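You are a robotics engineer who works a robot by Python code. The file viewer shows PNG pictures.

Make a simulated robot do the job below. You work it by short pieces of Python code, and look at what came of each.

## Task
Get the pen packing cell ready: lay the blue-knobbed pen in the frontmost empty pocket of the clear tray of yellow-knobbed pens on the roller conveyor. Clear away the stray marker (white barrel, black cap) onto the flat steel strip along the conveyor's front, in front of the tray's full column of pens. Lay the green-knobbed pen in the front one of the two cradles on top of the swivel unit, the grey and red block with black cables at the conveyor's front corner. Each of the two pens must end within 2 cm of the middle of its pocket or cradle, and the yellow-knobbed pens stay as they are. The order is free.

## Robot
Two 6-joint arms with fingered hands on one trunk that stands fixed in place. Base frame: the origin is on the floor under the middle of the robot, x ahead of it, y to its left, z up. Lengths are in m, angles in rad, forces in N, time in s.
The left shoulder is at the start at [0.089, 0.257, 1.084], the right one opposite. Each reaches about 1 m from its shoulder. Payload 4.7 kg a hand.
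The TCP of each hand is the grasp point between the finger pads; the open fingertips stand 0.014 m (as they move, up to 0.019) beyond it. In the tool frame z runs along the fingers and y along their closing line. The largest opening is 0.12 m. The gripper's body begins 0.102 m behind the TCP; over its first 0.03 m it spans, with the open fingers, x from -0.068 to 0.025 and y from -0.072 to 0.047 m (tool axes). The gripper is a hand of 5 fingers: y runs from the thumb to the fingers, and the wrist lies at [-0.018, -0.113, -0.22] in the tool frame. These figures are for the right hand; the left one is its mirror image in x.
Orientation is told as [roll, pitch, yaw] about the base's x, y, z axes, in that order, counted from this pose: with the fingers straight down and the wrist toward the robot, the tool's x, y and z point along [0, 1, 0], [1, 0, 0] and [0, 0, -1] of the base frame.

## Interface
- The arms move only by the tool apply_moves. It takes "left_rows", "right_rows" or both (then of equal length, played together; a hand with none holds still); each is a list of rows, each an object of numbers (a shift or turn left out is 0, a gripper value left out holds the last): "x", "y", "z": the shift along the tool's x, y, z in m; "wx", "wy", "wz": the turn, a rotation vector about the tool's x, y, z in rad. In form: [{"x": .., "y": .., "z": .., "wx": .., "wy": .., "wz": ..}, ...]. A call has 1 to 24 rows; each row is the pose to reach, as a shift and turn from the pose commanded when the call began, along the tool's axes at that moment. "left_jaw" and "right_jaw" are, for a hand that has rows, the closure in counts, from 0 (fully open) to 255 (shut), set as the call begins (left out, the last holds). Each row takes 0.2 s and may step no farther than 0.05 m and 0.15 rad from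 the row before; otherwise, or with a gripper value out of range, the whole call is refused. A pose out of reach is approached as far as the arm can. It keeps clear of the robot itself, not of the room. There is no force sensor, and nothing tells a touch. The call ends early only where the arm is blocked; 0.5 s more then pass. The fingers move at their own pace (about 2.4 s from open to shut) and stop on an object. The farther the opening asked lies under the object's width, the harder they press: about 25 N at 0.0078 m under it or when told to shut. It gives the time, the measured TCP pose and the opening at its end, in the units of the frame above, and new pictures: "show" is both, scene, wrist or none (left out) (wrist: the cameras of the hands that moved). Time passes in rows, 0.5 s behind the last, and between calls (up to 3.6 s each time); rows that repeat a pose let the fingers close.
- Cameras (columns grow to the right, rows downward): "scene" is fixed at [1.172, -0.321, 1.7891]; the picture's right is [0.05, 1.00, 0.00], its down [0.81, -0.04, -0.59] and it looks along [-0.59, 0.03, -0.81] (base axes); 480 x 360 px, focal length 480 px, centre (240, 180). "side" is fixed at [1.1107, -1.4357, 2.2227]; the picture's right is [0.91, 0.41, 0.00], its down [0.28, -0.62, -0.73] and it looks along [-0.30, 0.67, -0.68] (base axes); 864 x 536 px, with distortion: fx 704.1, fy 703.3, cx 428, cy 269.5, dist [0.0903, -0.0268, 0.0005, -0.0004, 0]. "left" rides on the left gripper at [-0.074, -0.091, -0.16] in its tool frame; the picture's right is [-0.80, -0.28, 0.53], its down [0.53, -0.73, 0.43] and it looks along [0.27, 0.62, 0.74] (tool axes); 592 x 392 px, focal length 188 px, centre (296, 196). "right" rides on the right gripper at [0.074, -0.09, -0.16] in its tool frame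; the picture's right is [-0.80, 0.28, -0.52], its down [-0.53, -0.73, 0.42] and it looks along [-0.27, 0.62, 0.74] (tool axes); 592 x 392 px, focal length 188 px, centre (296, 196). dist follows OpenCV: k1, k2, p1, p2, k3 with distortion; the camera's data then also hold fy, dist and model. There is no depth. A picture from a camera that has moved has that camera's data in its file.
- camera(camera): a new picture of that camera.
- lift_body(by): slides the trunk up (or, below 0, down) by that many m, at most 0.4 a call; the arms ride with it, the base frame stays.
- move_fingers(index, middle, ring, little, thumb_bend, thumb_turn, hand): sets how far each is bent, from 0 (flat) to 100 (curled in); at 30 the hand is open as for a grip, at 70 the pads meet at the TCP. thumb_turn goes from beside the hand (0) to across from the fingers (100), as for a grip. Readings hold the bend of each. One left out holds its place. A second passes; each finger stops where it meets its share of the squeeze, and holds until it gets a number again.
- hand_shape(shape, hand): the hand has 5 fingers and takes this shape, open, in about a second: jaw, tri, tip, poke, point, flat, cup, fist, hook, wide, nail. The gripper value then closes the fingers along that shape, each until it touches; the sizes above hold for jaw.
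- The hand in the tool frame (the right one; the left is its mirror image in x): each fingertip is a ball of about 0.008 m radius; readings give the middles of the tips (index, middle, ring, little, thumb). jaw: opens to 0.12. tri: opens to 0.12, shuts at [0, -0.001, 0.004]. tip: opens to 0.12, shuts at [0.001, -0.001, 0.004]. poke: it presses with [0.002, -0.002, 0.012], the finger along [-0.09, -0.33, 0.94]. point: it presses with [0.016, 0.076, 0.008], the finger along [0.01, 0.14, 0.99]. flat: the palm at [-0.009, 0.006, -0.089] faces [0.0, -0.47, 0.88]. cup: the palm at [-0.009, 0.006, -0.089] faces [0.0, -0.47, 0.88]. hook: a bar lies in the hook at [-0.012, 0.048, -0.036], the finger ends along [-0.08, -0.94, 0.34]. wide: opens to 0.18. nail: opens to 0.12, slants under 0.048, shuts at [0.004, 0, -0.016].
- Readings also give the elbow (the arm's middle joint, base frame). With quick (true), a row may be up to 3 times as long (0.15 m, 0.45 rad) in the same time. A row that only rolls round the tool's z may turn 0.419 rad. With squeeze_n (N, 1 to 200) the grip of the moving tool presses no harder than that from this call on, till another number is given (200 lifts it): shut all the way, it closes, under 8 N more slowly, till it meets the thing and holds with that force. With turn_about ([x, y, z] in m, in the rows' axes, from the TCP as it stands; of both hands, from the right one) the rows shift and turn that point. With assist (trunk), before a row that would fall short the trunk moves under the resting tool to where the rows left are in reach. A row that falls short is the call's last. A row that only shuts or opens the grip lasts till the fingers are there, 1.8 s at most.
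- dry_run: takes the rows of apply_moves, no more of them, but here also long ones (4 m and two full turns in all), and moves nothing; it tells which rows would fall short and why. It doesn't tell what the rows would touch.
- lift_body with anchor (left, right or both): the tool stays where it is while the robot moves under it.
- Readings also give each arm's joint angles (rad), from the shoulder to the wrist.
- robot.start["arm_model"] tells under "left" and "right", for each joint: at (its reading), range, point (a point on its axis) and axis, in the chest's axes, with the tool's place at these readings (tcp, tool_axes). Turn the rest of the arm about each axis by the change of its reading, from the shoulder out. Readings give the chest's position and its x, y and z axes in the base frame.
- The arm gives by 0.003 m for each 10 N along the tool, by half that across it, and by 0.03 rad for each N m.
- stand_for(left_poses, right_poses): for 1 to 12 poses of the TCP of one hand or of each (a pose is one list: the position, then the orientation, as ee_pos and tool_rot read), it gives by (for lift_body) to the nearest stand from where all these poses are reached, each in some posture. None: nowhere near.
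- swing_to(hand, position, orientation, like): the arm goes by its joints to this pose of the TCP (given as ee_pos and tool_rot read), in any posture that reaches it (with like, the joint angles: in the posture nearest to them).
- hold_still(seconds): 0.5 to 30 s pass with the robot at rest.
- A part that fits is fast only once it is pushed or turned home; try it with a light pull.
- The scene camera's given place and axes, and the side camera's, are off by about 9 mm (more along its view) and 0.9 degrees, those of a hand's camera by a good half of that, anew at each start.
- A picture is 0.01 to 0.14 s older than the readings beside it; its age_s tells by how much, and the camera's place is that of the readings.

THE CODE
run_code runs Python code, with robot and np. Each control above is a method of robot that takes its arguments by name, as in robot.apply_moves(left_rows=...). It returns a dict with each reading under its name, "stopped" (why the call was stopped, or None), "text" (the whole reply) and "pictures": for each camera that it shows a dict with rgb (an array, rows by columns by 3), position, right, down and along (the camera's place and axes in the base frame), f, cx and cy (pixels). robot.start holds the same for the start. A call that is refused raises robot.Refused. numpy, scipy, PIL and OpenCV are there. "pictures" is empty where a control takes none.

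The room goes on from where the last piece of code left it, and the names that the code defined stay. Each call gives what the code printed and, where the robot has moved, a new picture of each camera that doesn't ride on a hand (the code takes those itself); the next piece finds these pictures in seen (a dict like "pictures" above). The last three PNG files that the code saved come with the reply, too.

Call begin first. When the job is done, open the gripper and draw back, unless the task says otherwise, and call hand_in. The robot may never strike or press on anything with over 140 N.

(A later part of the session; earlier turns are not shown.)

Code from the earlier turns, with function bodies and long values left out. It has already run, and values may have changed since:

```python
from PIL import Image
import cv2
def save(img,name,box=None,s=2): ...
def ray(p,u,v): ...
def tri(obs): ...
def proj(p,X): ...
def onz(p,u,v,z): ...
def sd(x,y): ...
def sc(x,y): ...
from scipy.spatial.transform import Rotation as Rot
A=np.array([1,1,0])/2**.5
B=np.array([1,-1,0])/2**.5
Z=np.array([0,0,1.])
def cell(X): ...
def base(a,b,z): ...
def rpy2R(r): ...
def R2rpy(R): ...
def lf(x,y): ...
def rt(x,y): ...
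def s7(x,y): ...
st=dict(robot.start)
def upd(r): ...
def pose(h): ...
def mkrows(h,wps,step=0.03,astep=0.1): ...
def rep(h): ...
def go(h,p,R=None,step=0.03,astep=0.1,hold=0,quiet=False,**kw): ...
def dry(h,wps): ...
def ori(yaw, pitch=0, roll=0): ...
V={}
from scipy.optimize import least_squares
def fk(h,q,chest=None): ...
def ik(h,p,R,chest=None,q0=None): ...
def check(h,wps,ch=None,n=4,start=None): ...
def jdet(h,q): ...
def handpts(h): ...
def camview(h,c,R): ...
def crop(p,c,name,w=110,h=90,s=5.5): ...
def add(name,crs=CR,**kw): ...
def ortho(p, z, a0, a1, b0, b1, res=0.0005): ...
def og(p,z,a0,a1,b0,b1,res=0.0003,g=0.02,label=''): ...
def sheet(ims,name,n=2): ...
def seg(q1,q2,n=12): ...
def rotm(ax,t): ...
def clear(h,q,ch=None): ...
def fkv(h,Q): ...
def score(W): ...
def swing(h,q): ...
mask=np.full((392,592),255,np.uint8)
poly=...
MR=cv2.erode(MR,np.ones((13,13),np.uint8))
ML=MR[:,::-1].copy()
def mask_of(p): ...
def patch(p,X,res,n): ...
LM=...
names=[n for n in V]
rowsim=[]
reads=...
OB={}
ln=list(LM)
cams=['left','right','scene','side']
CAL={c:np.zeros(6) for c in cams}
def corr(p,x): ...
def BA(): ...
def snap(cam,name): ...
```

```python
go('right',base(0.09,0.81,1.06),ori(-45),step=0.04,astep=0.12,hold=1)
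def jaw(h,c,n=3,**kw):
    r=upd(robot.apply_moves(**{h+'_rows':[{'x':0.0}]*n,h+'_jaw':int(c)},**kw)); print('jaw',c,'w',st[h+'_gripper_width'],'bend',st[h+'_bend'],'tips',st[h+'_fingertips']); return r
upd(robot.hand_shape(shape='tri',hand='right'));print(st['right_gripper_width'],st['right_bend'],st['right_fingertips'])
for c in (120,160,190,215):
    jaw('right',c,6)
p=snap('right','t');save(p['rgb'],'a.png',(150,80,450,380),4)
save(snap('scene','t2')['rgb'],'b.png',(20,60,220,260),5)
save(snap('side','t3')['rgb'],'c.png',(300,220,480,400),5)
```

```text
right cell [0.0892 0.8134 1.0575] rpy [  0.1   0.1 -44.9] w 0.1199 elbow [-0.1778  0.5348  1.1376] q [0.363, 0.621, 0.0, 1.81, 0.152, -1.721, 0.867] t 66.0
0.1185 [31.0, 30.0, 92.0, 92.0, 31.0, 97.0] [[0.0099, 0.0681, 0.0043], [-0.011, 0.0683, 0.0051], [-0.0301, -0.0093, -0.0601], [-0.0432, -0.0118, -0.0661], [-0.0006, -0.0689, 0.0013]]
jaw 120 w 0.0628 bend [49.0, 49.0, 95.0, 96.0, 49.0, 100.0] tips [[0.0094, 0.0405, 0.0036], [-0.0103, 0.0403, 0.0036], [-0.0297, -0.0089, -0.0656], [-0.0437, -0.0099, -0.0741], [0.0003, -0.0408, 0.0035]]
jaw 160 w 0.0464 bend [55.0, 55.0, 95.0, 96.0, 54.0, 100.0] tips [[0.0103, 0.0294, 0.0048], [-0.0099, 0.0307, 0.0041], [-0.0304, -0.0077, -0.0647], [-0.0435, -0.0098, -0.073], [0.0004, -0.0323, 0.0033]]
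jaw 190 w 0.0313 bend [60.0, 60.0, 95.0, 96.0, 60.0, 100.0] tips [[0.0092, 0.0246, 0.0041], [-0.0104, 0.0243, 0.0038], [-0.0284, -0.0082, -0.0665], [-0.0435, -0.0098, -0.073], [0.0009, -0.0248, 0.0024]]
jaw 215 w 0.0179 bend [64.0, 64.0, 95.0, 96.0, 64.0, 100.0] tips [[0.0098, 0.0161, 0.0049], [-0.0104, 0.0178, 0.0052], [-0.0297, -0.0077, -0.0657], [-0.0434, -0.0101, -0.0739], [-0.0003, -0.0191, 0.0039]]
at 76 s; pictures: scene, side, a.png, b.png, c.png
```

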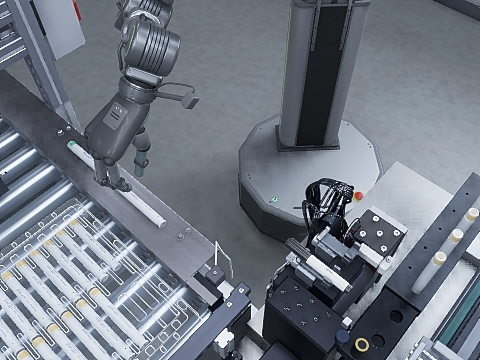

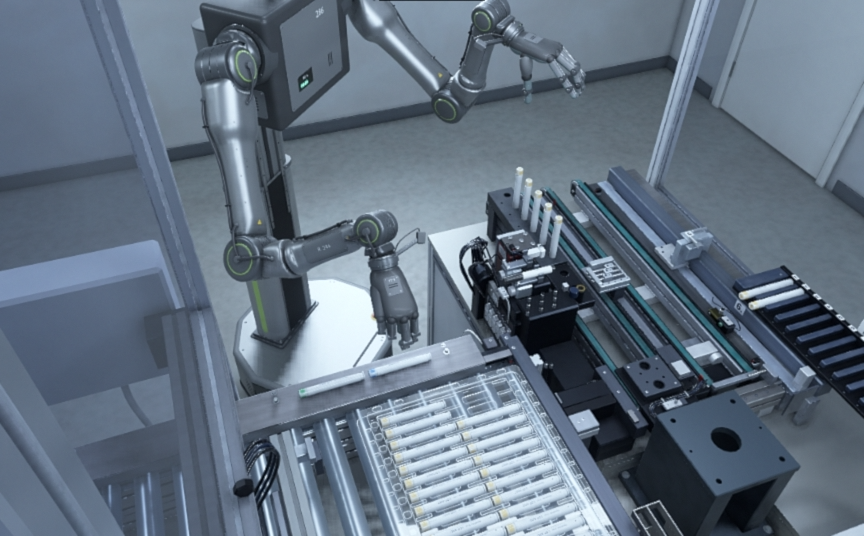

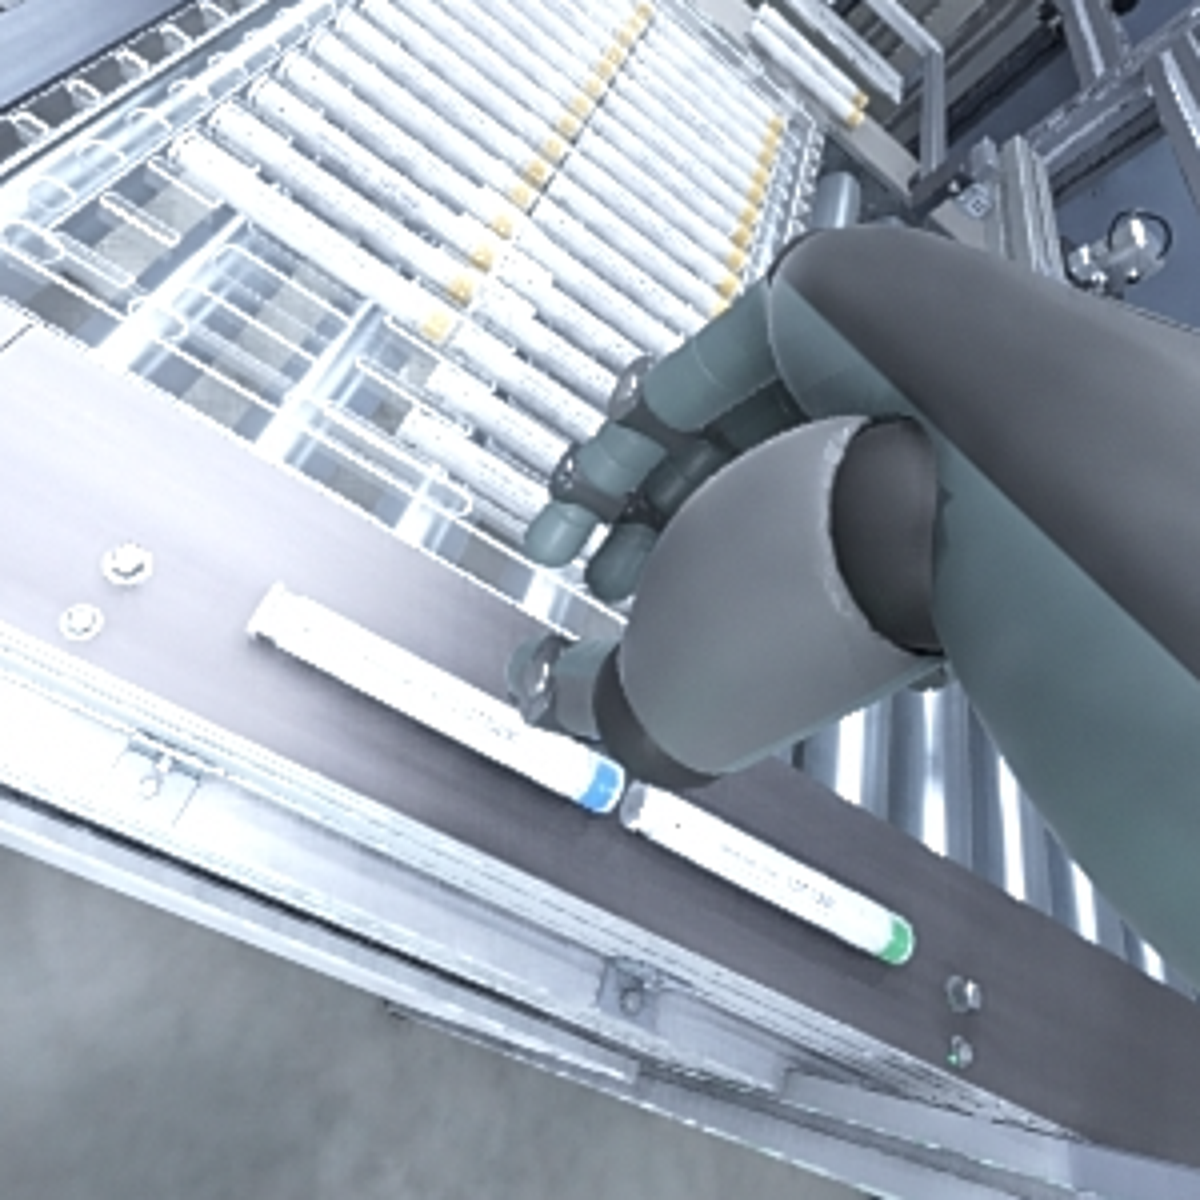

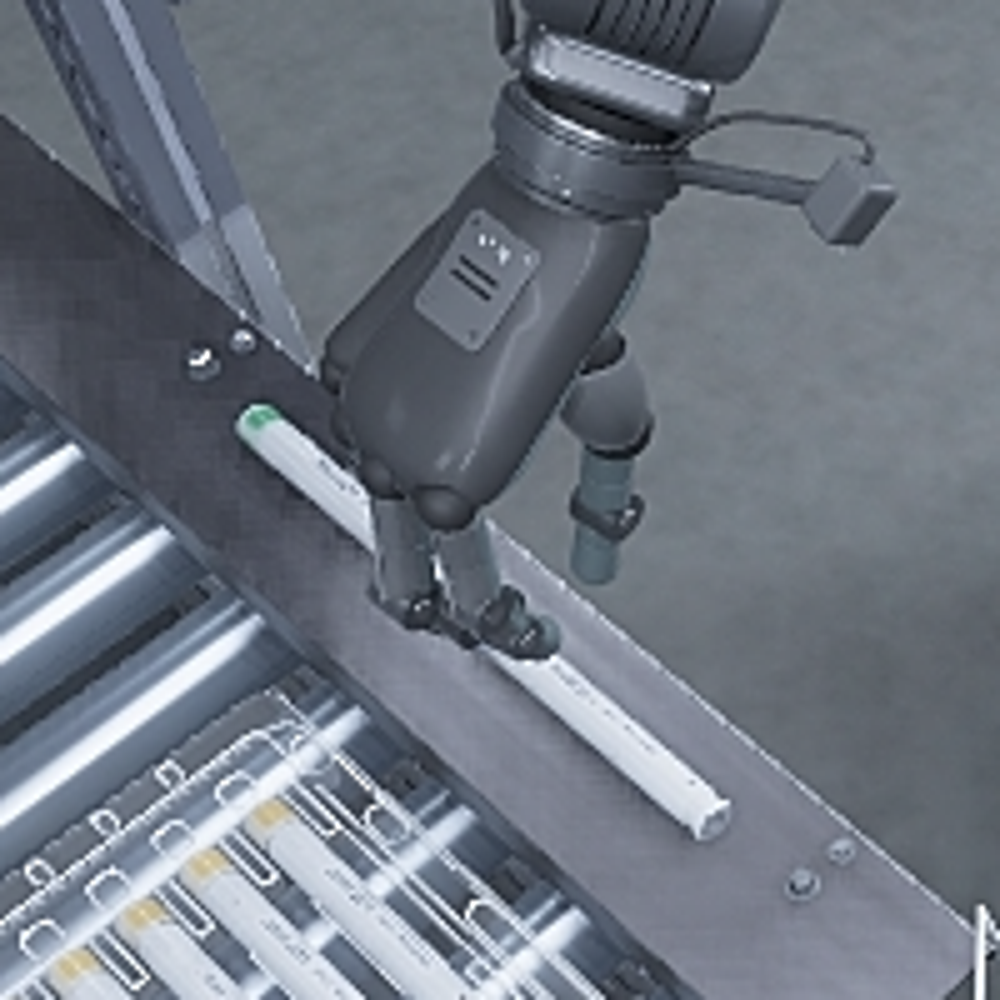

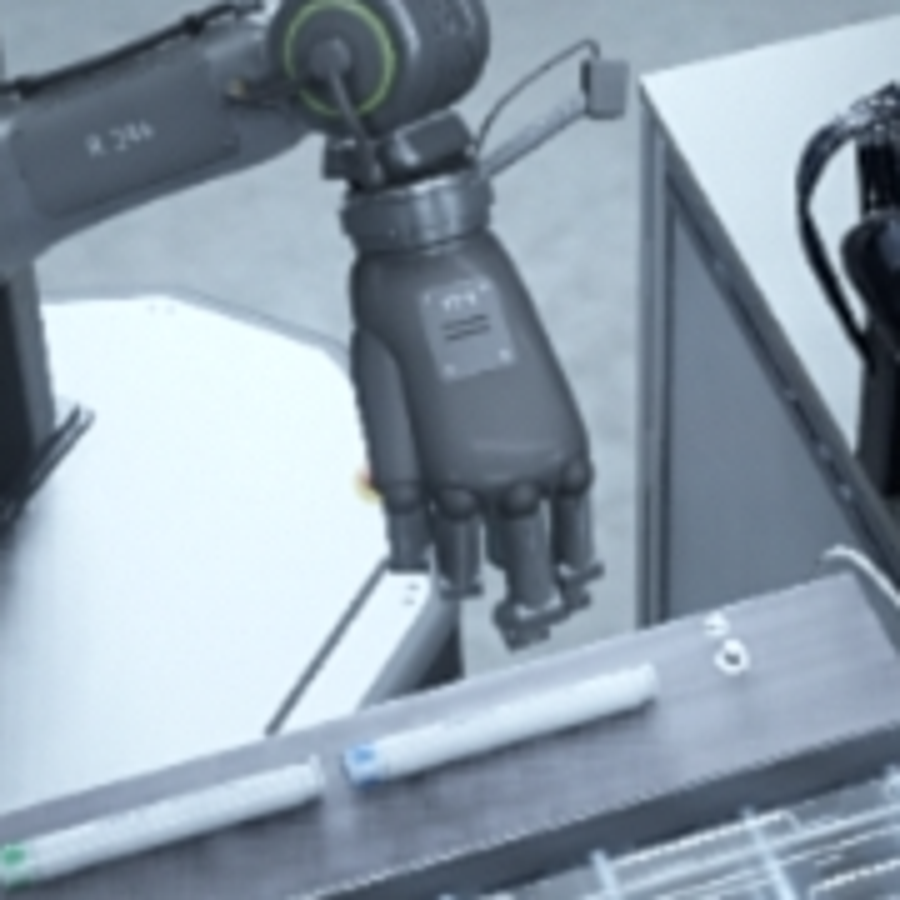

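```python
V['R11']=V['t']
vv=('R3','R4','R7','R11','L2','R6')
sheet([og(V[v],0.940,0.12,0.33,0.87,1.00,res=0.00028,g=0.01,label=v) for v in vv],'a.png',2)
sheet([og(V[v],0.927,0.12,0.33,0.87,1.00,res=0.00028,g=0.01,label=v) for v in vv],'b.png',2)
for v in vv: print(v,cell(V[v]['position']))
rep('right')
```

```text
R3 [0.2292 0.8456 1.1923]
R4 [0.1152 0.7546 1.2022]
R7 [0.2905 0.7094 1.1899]
R11 [0.1572 0.7226 1.2217]
L2 [0.4046 0.5989 1.322 ]
R6 [0.1082 0.6418 1.1941]
right cell [0.0897 0.8134 1.0587] rpy [  0.1   0.1 -45.1] w 0.0179 elbow [-0.1756  0.5349  1.1326] q [0.365, 0.62, 0.0, 1.812, 0.148, -1.723, 0.867] t 76.1
at 76 s; pictures: a.png, b.png
```

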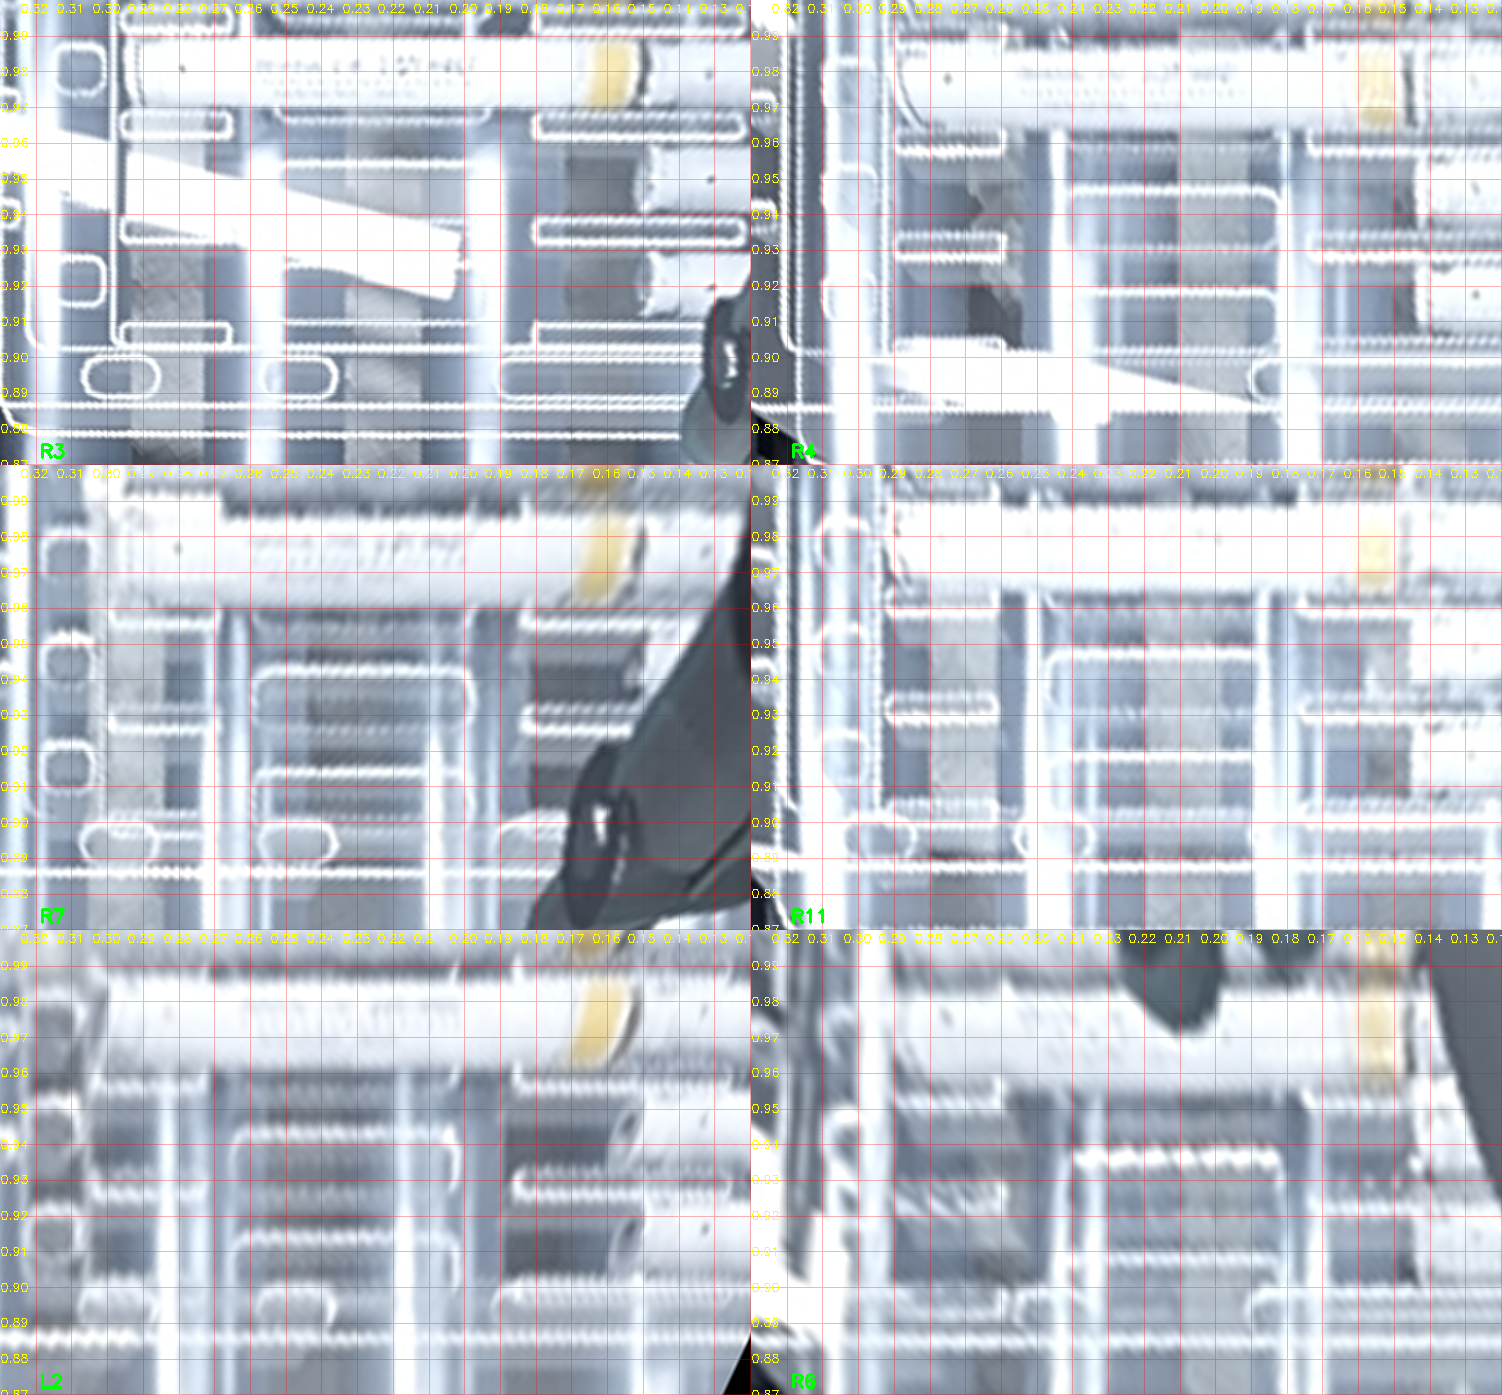

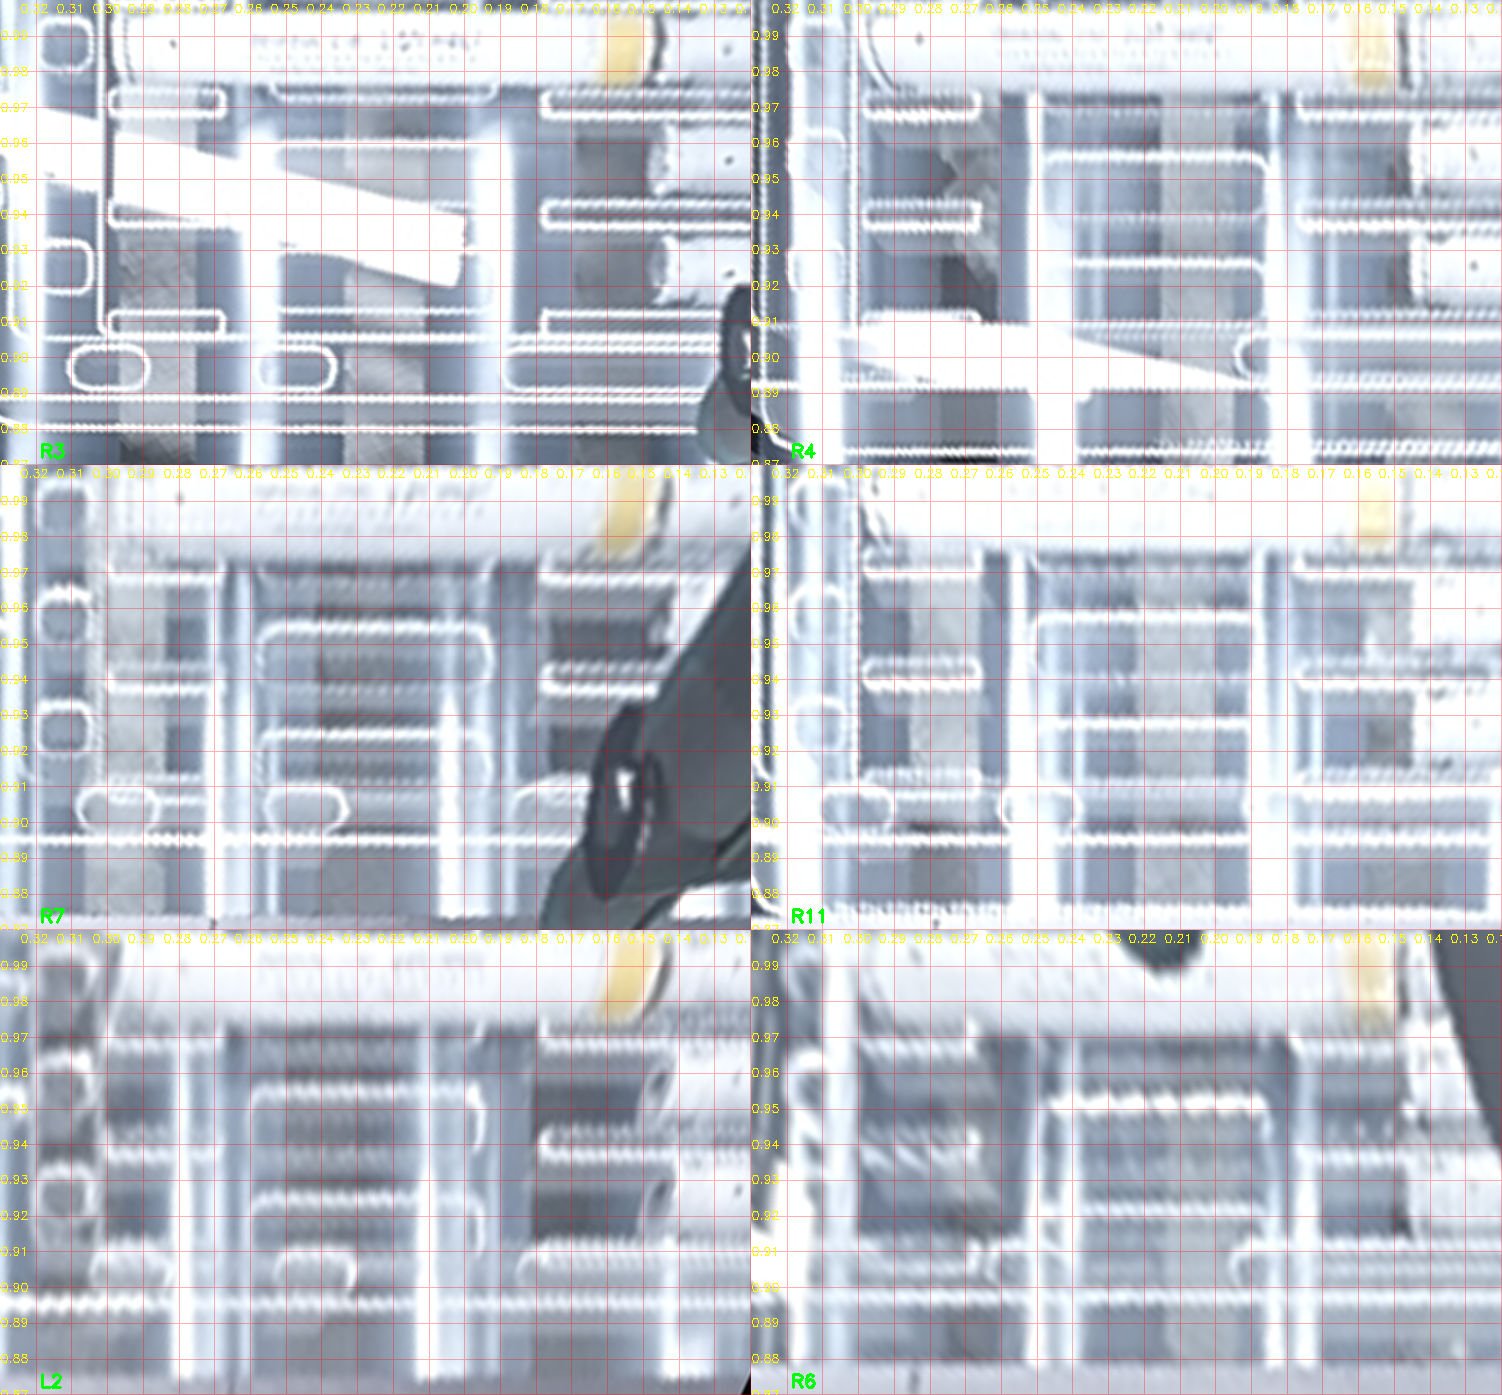

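```python
jaw('right',172,4)
def fine(h,p,R,n=2,tol=0.0005,**kw):
    for i in range(n):
        if np.linalg.norm(pose(h)[0]-p)<tol and Rot.from_matrix(pose(h)[1].T@R).magnitude()<0.004: break
        r=go(h,p,R,hold=2,quiet=True,**kw)
        if r['stopped']: break
    rep(h)
R45=ori(-45)
go('right',base(0.0795,0.8098,0.985),R45,step=0.02,hold=3)
fine('right',base(0.0795,0.8098,0.985),R45)
go('right',base(0.0795,0.8098,0.962),R45,step=0.008,hold=3)
def mark(p,pts,col=(255,0,0),box=None,s=5):
    im=cv2.resize(np.ascontiguousarray(p['rgb']),None,fx=s,fy=s,interpolation=cv2.INTER_CUBIC)
    for X in pts:
        u=proj(p,X)*s;cv2.circle(im,(int(u[0]),int(u[1])),3,col,-1)
    if box: im=im[box[1]*s:box[3]*s,box[0]*s:box[2]*s]
    return im
def tips(h):
    p,R=pose(h);return [p+R@np.array(t) for t in st[h+'_fingertips']]
pl=[base(a,0.8093,0.955) for a in np.linspace(0.005,0.154,7)]
Image.fromarray(mark(snap('right','t'),tips('right')+pl,box=(170,130,380,330))).save('a.png')
Image.fromarray(mark(snap('scene','t2'),tips('right')+pl,box=(70,130,190,250),s=8)).save('b.png')
print([cell(t) for t in tips('right')])
```

```text
jaw 172 w 0.0372 bend [57.0, 57.0, 95.0, 96.0, 58.0, 100.0] tips [[0.0097, 0.0282, 0.0052], [-0.0098, 0.0288, 0.0049], [-0.0297, -0.0077, -0.0657], [-0.0434, -0.0101, -0.0739], [0.0004, -0.0292, 0.0031]]
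right cell [0.081  0.8078 0.9839] rpy [  0.1   0.1 -45.1] w 0.0372 elbow [-0.1827  0.4948  1.1091] q [0.278, 0.55, 0.0, 1.724, 0.077, -1.553, 0.859] t 79.2
right cell [0.0784 0.8089 0.9841] rpy [  0.4  -0.1 -45.1] w 0.0372 elbow [-0.1852  0.4967  1.106 ] q [0.276, 0.553, 0.0, 1.726, 0.079, -1.55, 0.862] t 80.6
right cell [0.0801 0.8124 0.9764] rpy [  0.3  -1.9 -45.1] w 0.0389 elbow [-0.1815  0.4912  1.104 ] q [0.269, 0.531, 0.0, 1.7, 0.033, -1.501, 0.862] t 82.5
[array([0.0904, 0.8376, 0.9738]), array([0.0703, 0.8413, 0.9724]), array([0.0501, 0.8025, 1.0417]), array([0.0364, 0.7998, 1.0497]), array([0.0805, 0.7836, 0.9715])]
at 82 s; pictures: scene, side, a.png, b.png
```

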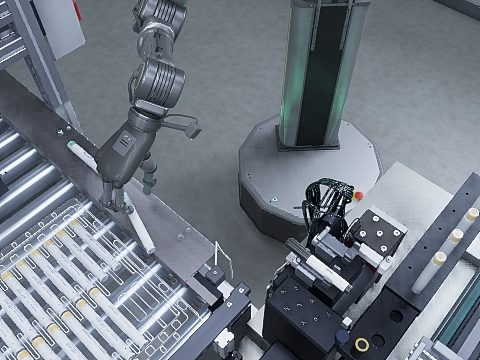

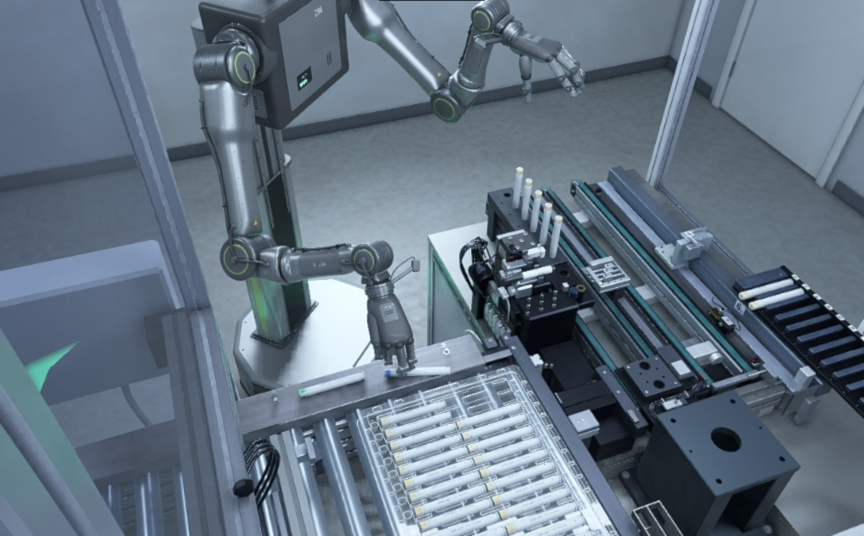

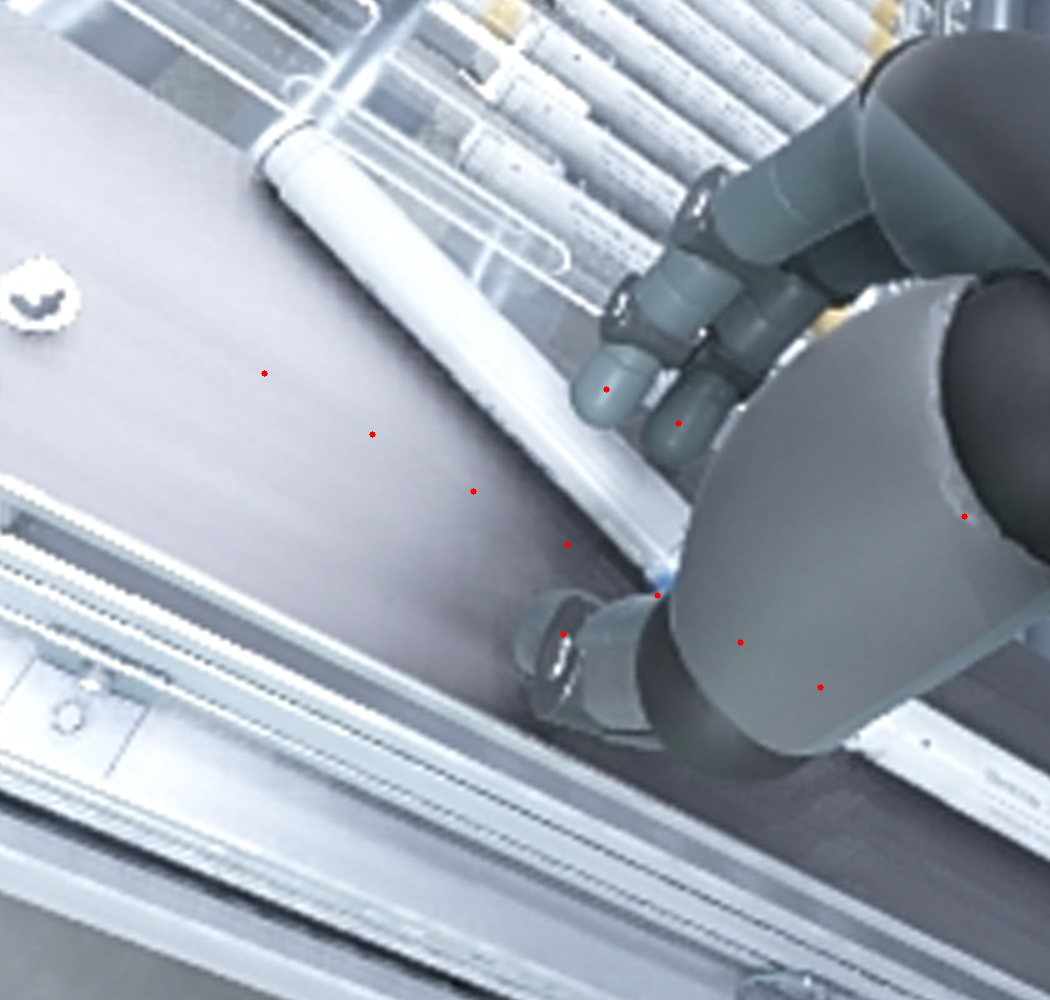

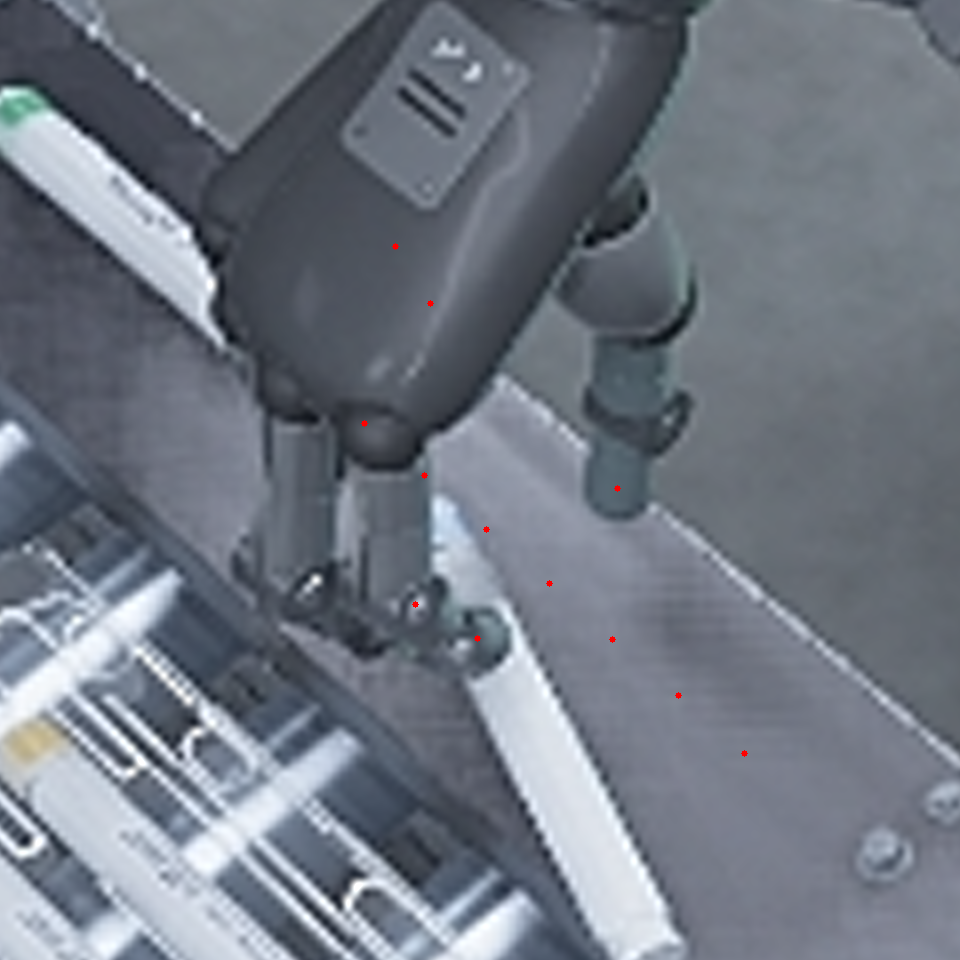

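```python
print(st['text'][-900:])
rows=[{'z':-z} for z in (0.003,0.006,0.009,0.011,0.013,0.015,0.017,0.019,0.022,0.026,0.031,0.037,0.044,0.044,0.044)]
upd(robot.apply_moves(right_rows=rows));rep('right')
snap('right','a1');snap('scene','s1');upd(robot.hold_still(seconds=1.0));snap('right','a2');snap('scene','s2');snap('side','d2')
sheet([og(V[v],0.955,-0.18,0.22,0.76,0.90,res=0.0004,label=v) for v in('a1','a2','s2','d2')],'a.png',1)
```

```text
taken
right cell [0.0799 0.8102 1.0037] rpy [ -0.2  -0.1 -45.1] w 0.0396 elbow [-0.1839  0.5083  1.1158] q [0.3, 0.571, 0.0, 1.754, 0.091, -1.609, 0.857] t 85.6
at 87 s; pictures: scene, side, a.png
```

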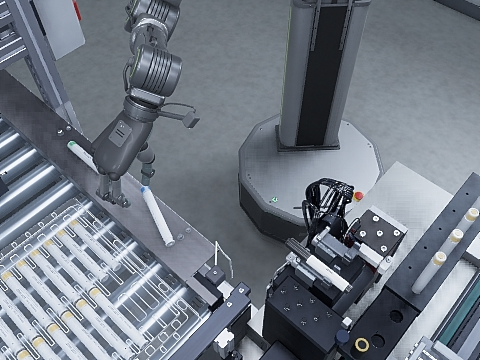

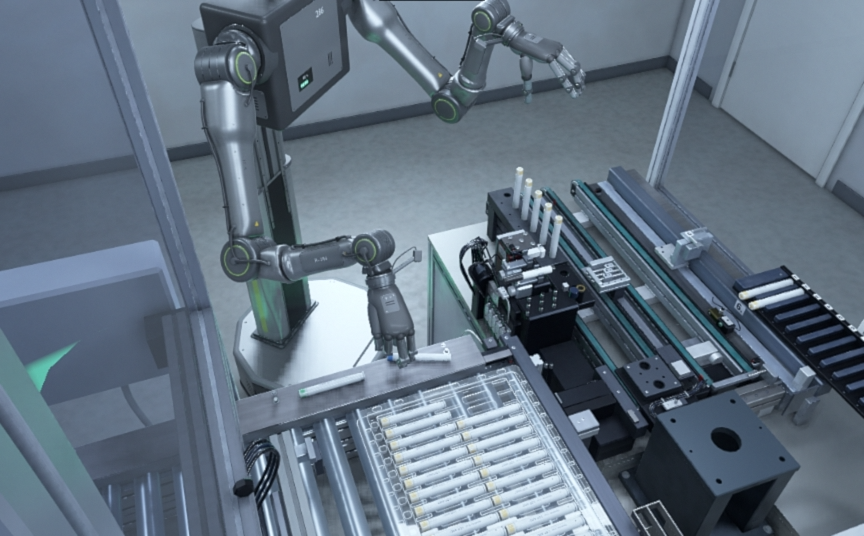

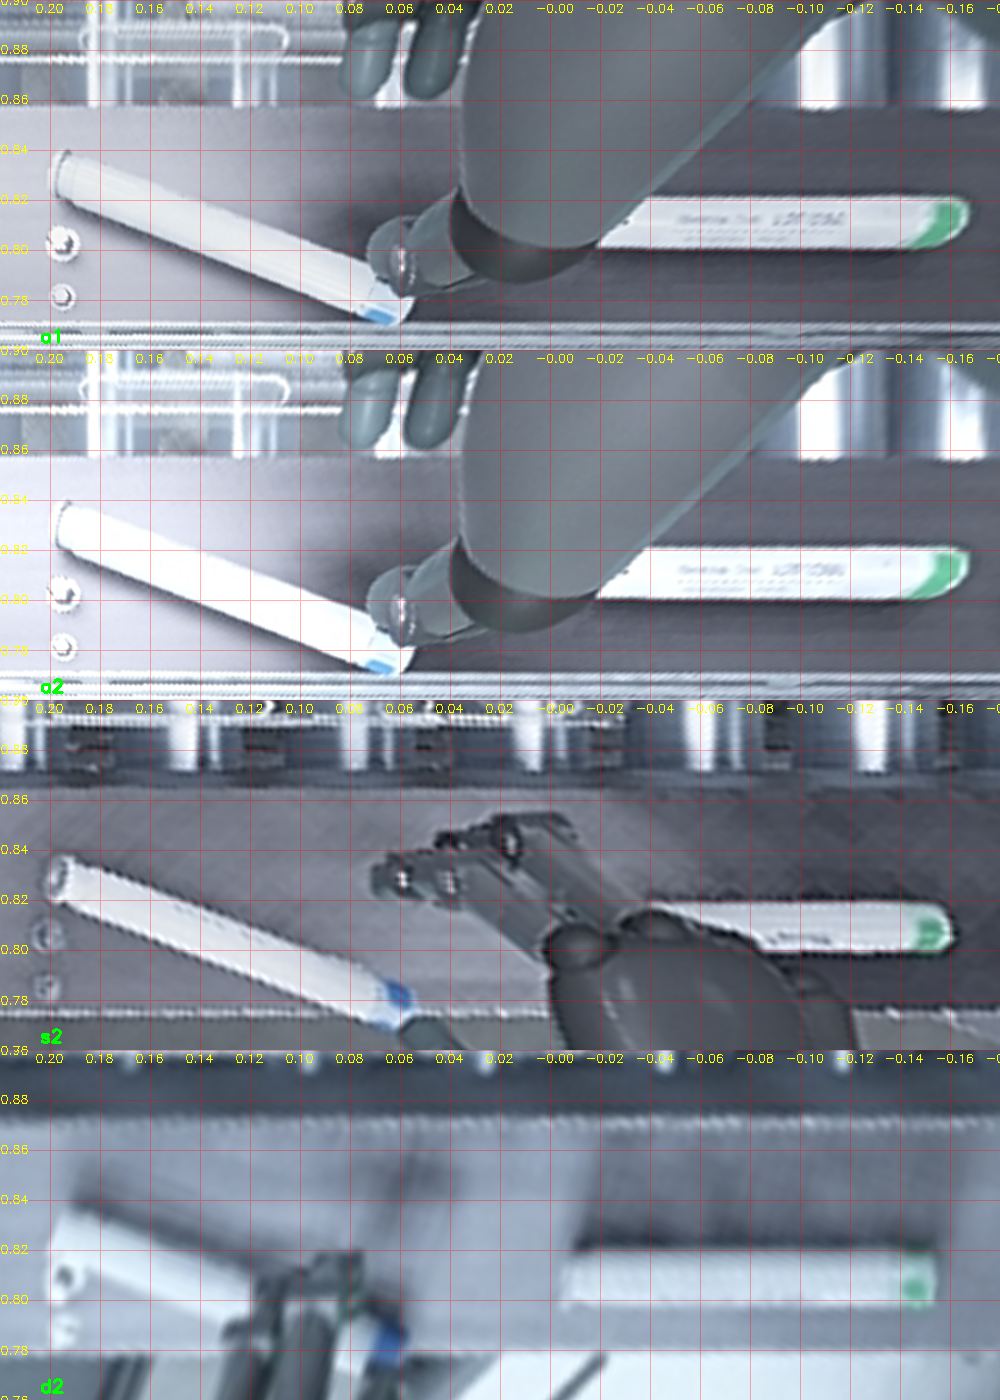

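```python
Rb=ori(-65.9);cb=np.array([0.1265,0.8045])
go('right',base(*cb,1.0),Rb,step=0.02,hold=3,right_jaw=160)
go('right',base(*cb,0.986),Rb,step=0.007,hold=3)
snap('right','a1');snap('scene','s1')
sheet([og(V[v],0.955,0.02,0.23,0.75,0.87,res=0.0002,g=0.01,label=v) for v in('a1','s1')],'a.png',1)
print([cell(t) for t in tips('right')])
```

```text
right cell [0.1259 0.803  1.0024] rpy [ -0.2   0.  -65.8] w 0.0439 elbow [-0.0911  0.5001  1.1071] q [0.435, 0.4, 0.0, 1.628, -0.201, -1.792, 1.086] t 88.2
right cell [0.1265 0.805  0.9868] rpy [  0.2  -0.1 -66.2] w 0.0439 elbow [-0.0907  0.4932  1.103 ] q [0.422, 0.389, 0.0, 1.599, -0.213, -1.751, 1.105] t 89.4
[array([0.1249, 0.8378, 0.9817]), array([0.1058, 0.8306, 0.9816]), array([0.1014, 0.787 , 1.0524]), array([0.0895, 0.7797, 1.0605]), array([0.1372, 0.775 , 0.9832])]
at 89 s; pictures: scene, side, a.png
```

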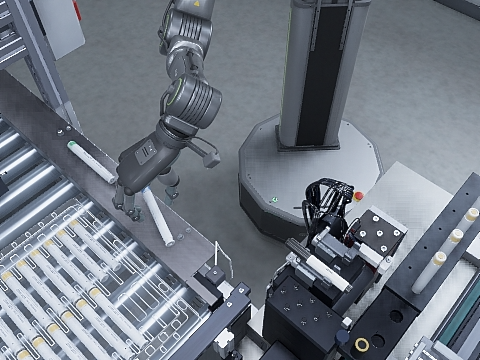

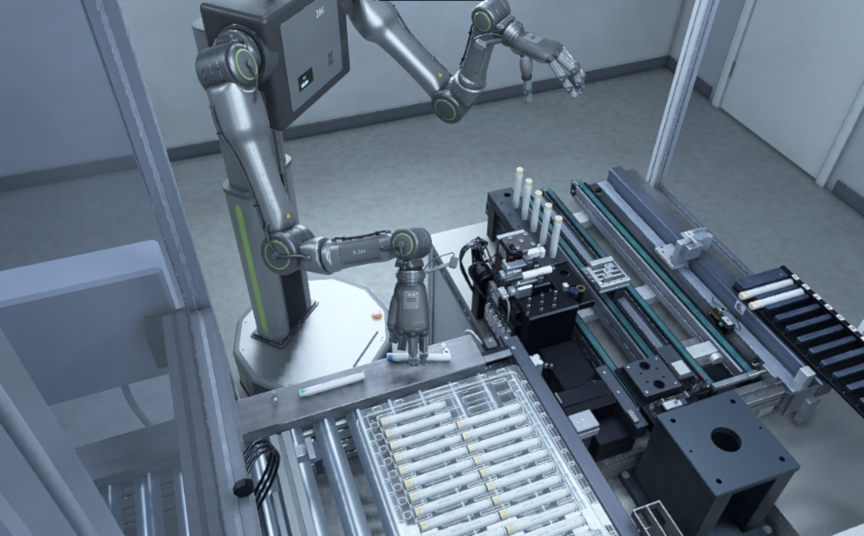

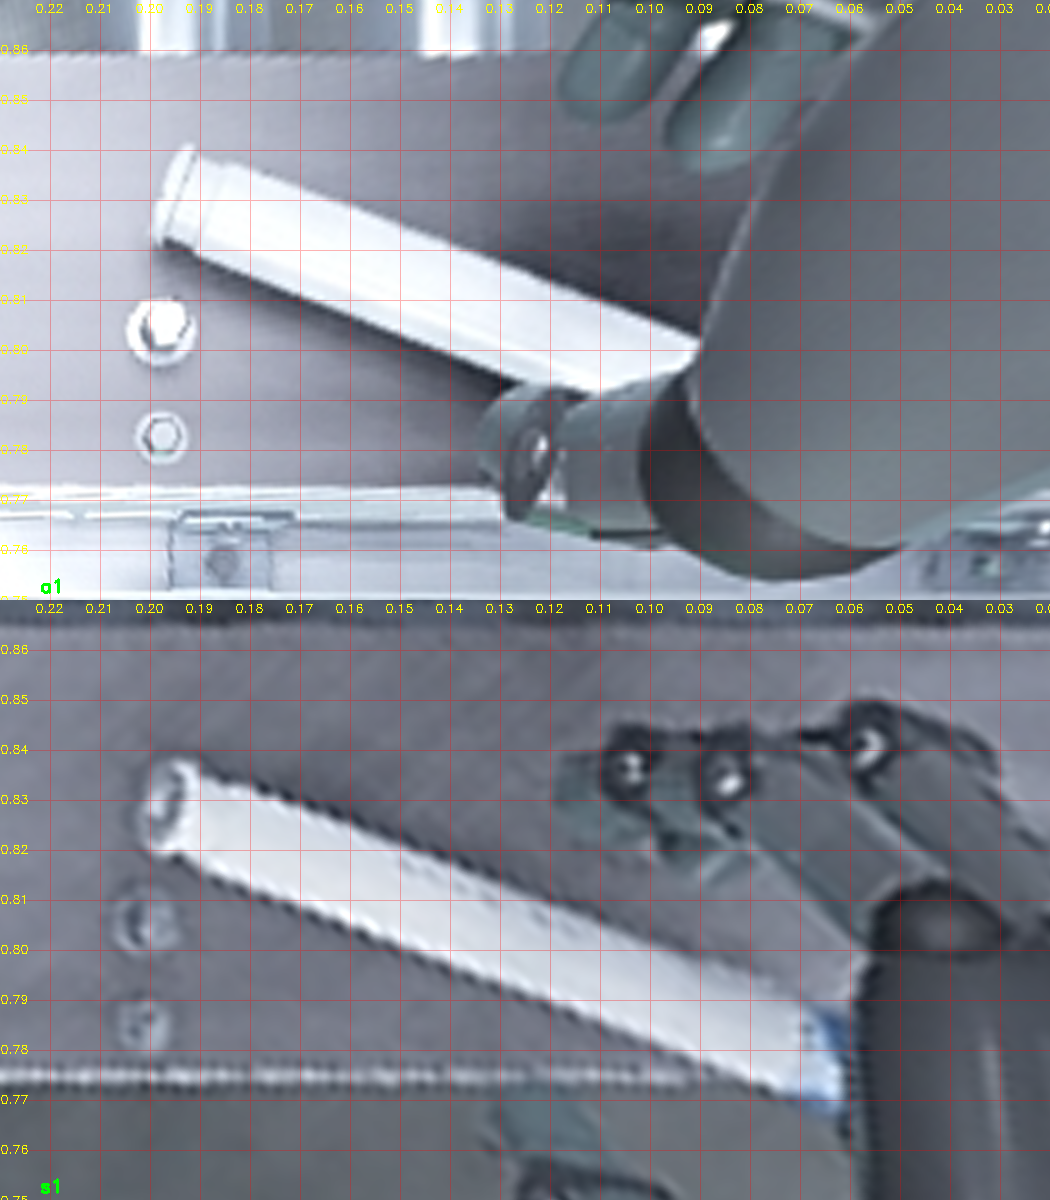

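```python
cb=np.array([0.1268,0.8047])
go('right',base(*cb,0.968),Rb,step=0.006,hold=3)
if abs(pose('right')[0][2]-0.968)<0.002:
    go('right',base(*cb,0.9595),Rb,step=0.004,hold=3)
    print([cell(t) for t in tips('right')])
    jaw('right',190,3)
    Image.fromarray(mark(snap('right','t'),tips('right'),box=(170,130,380,330))).save('a.png')
    rep('right')
```

```text
right cell [0.1283 0.806  0.9685] rpy [  0.1  -0.2 -65.7] w 0.0439 elbow [-0.0931  0.489   1.0953] q [0.41, 0.374, 0.0, 1.564, -0.222, -1.698, 1.11] t 90.9
right cell [0.1256 0.8034 0.9594] rpy [ -0.3   0.1 -65.7] w 0.0439 elbow [-0.0929  0.483   1.0943] q [0.403, 0.37, 0.0, 1.55, -0.227, -1.686, 1.11] t 92.3
[array([0.1243, 0.8362, 0.9541]), array([0.1051, 0.8291, 0.9542]), array([0.1009, 0.7859, 1.0253]), array([0.0889, 0.7789, 1.0336]), array([0.136 , 0.7732, 0.9558])]
jaw 190 w 0.0319 bend [58.0, 59.0, 95.0, 96.0, 58.0, 100.0] tips [[0.011, 0.0247, 0.0049], [-0.0111, 0.0247, 0.0054], [-0.0297, -0.0089, -0.0664], [-0.0434, -0.0101, -0.0739], [-0.0001, -0.029, 0.004]]
right cell [0.1258 0.8032 0.9596] rpy [ -0.3   0.2 -65.7] w 0.0319 elbow [-0.0929  0.483   1.0943] q [0.403, 0.37, 0.0, 1.55, -0.223, -1.688, 1.11] t 93.8
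at 94 s; pictures: scene, side, a.png
```

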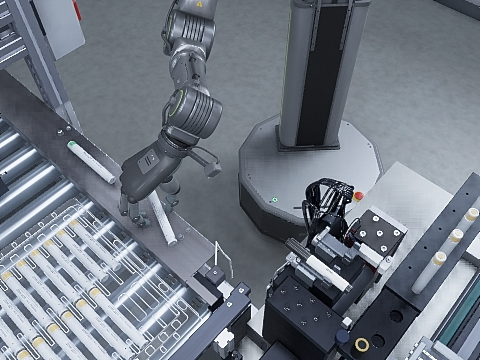

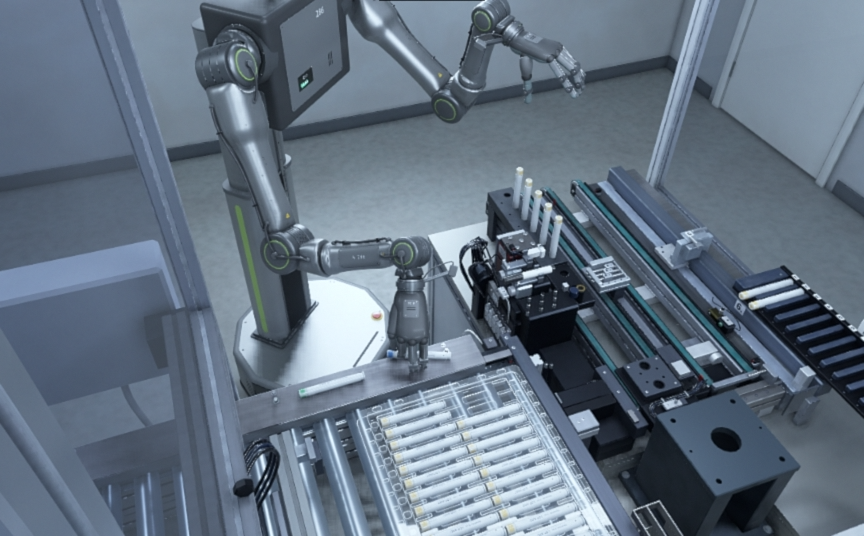

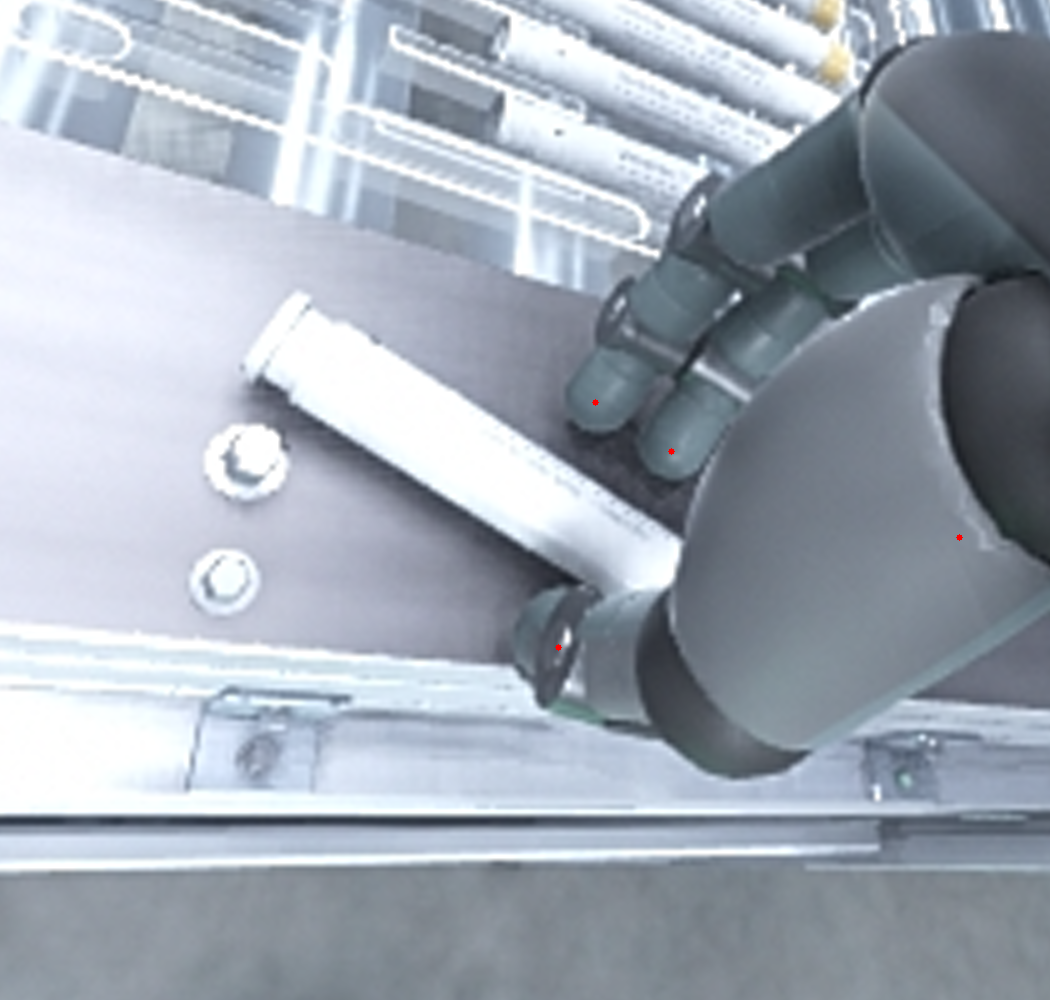

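```python
snap('right','a2');snap('scene','s2')
sheet([og(V[v],0.955,0.02,0.23,0.75,0.87,res=0.00028,g=0.01,label=v) for v in('a1','s1','a2','s2')],'a.png',2)
print([cell(t) for t in tips('right')],st['right_bend'],st['right_gripper_width'])
save(V['s2']['rgb'],'b.png',(110,160,200,260),10)
```

```text
[array([0.1273, 0.8302, 0.9546]), array([0.1067, 0.8224, 0.9542]), array([0.1014, 0.7847, 1.0262]), array([0.0891, 0.7788, 1.0338]), array([0.1359, 0.776 , 0.9557])] [58.0, 59.0, 95.0, 96.0, 58.0, 100.0] 0.0319
at 95 s; pictures: a.png, b.png
```

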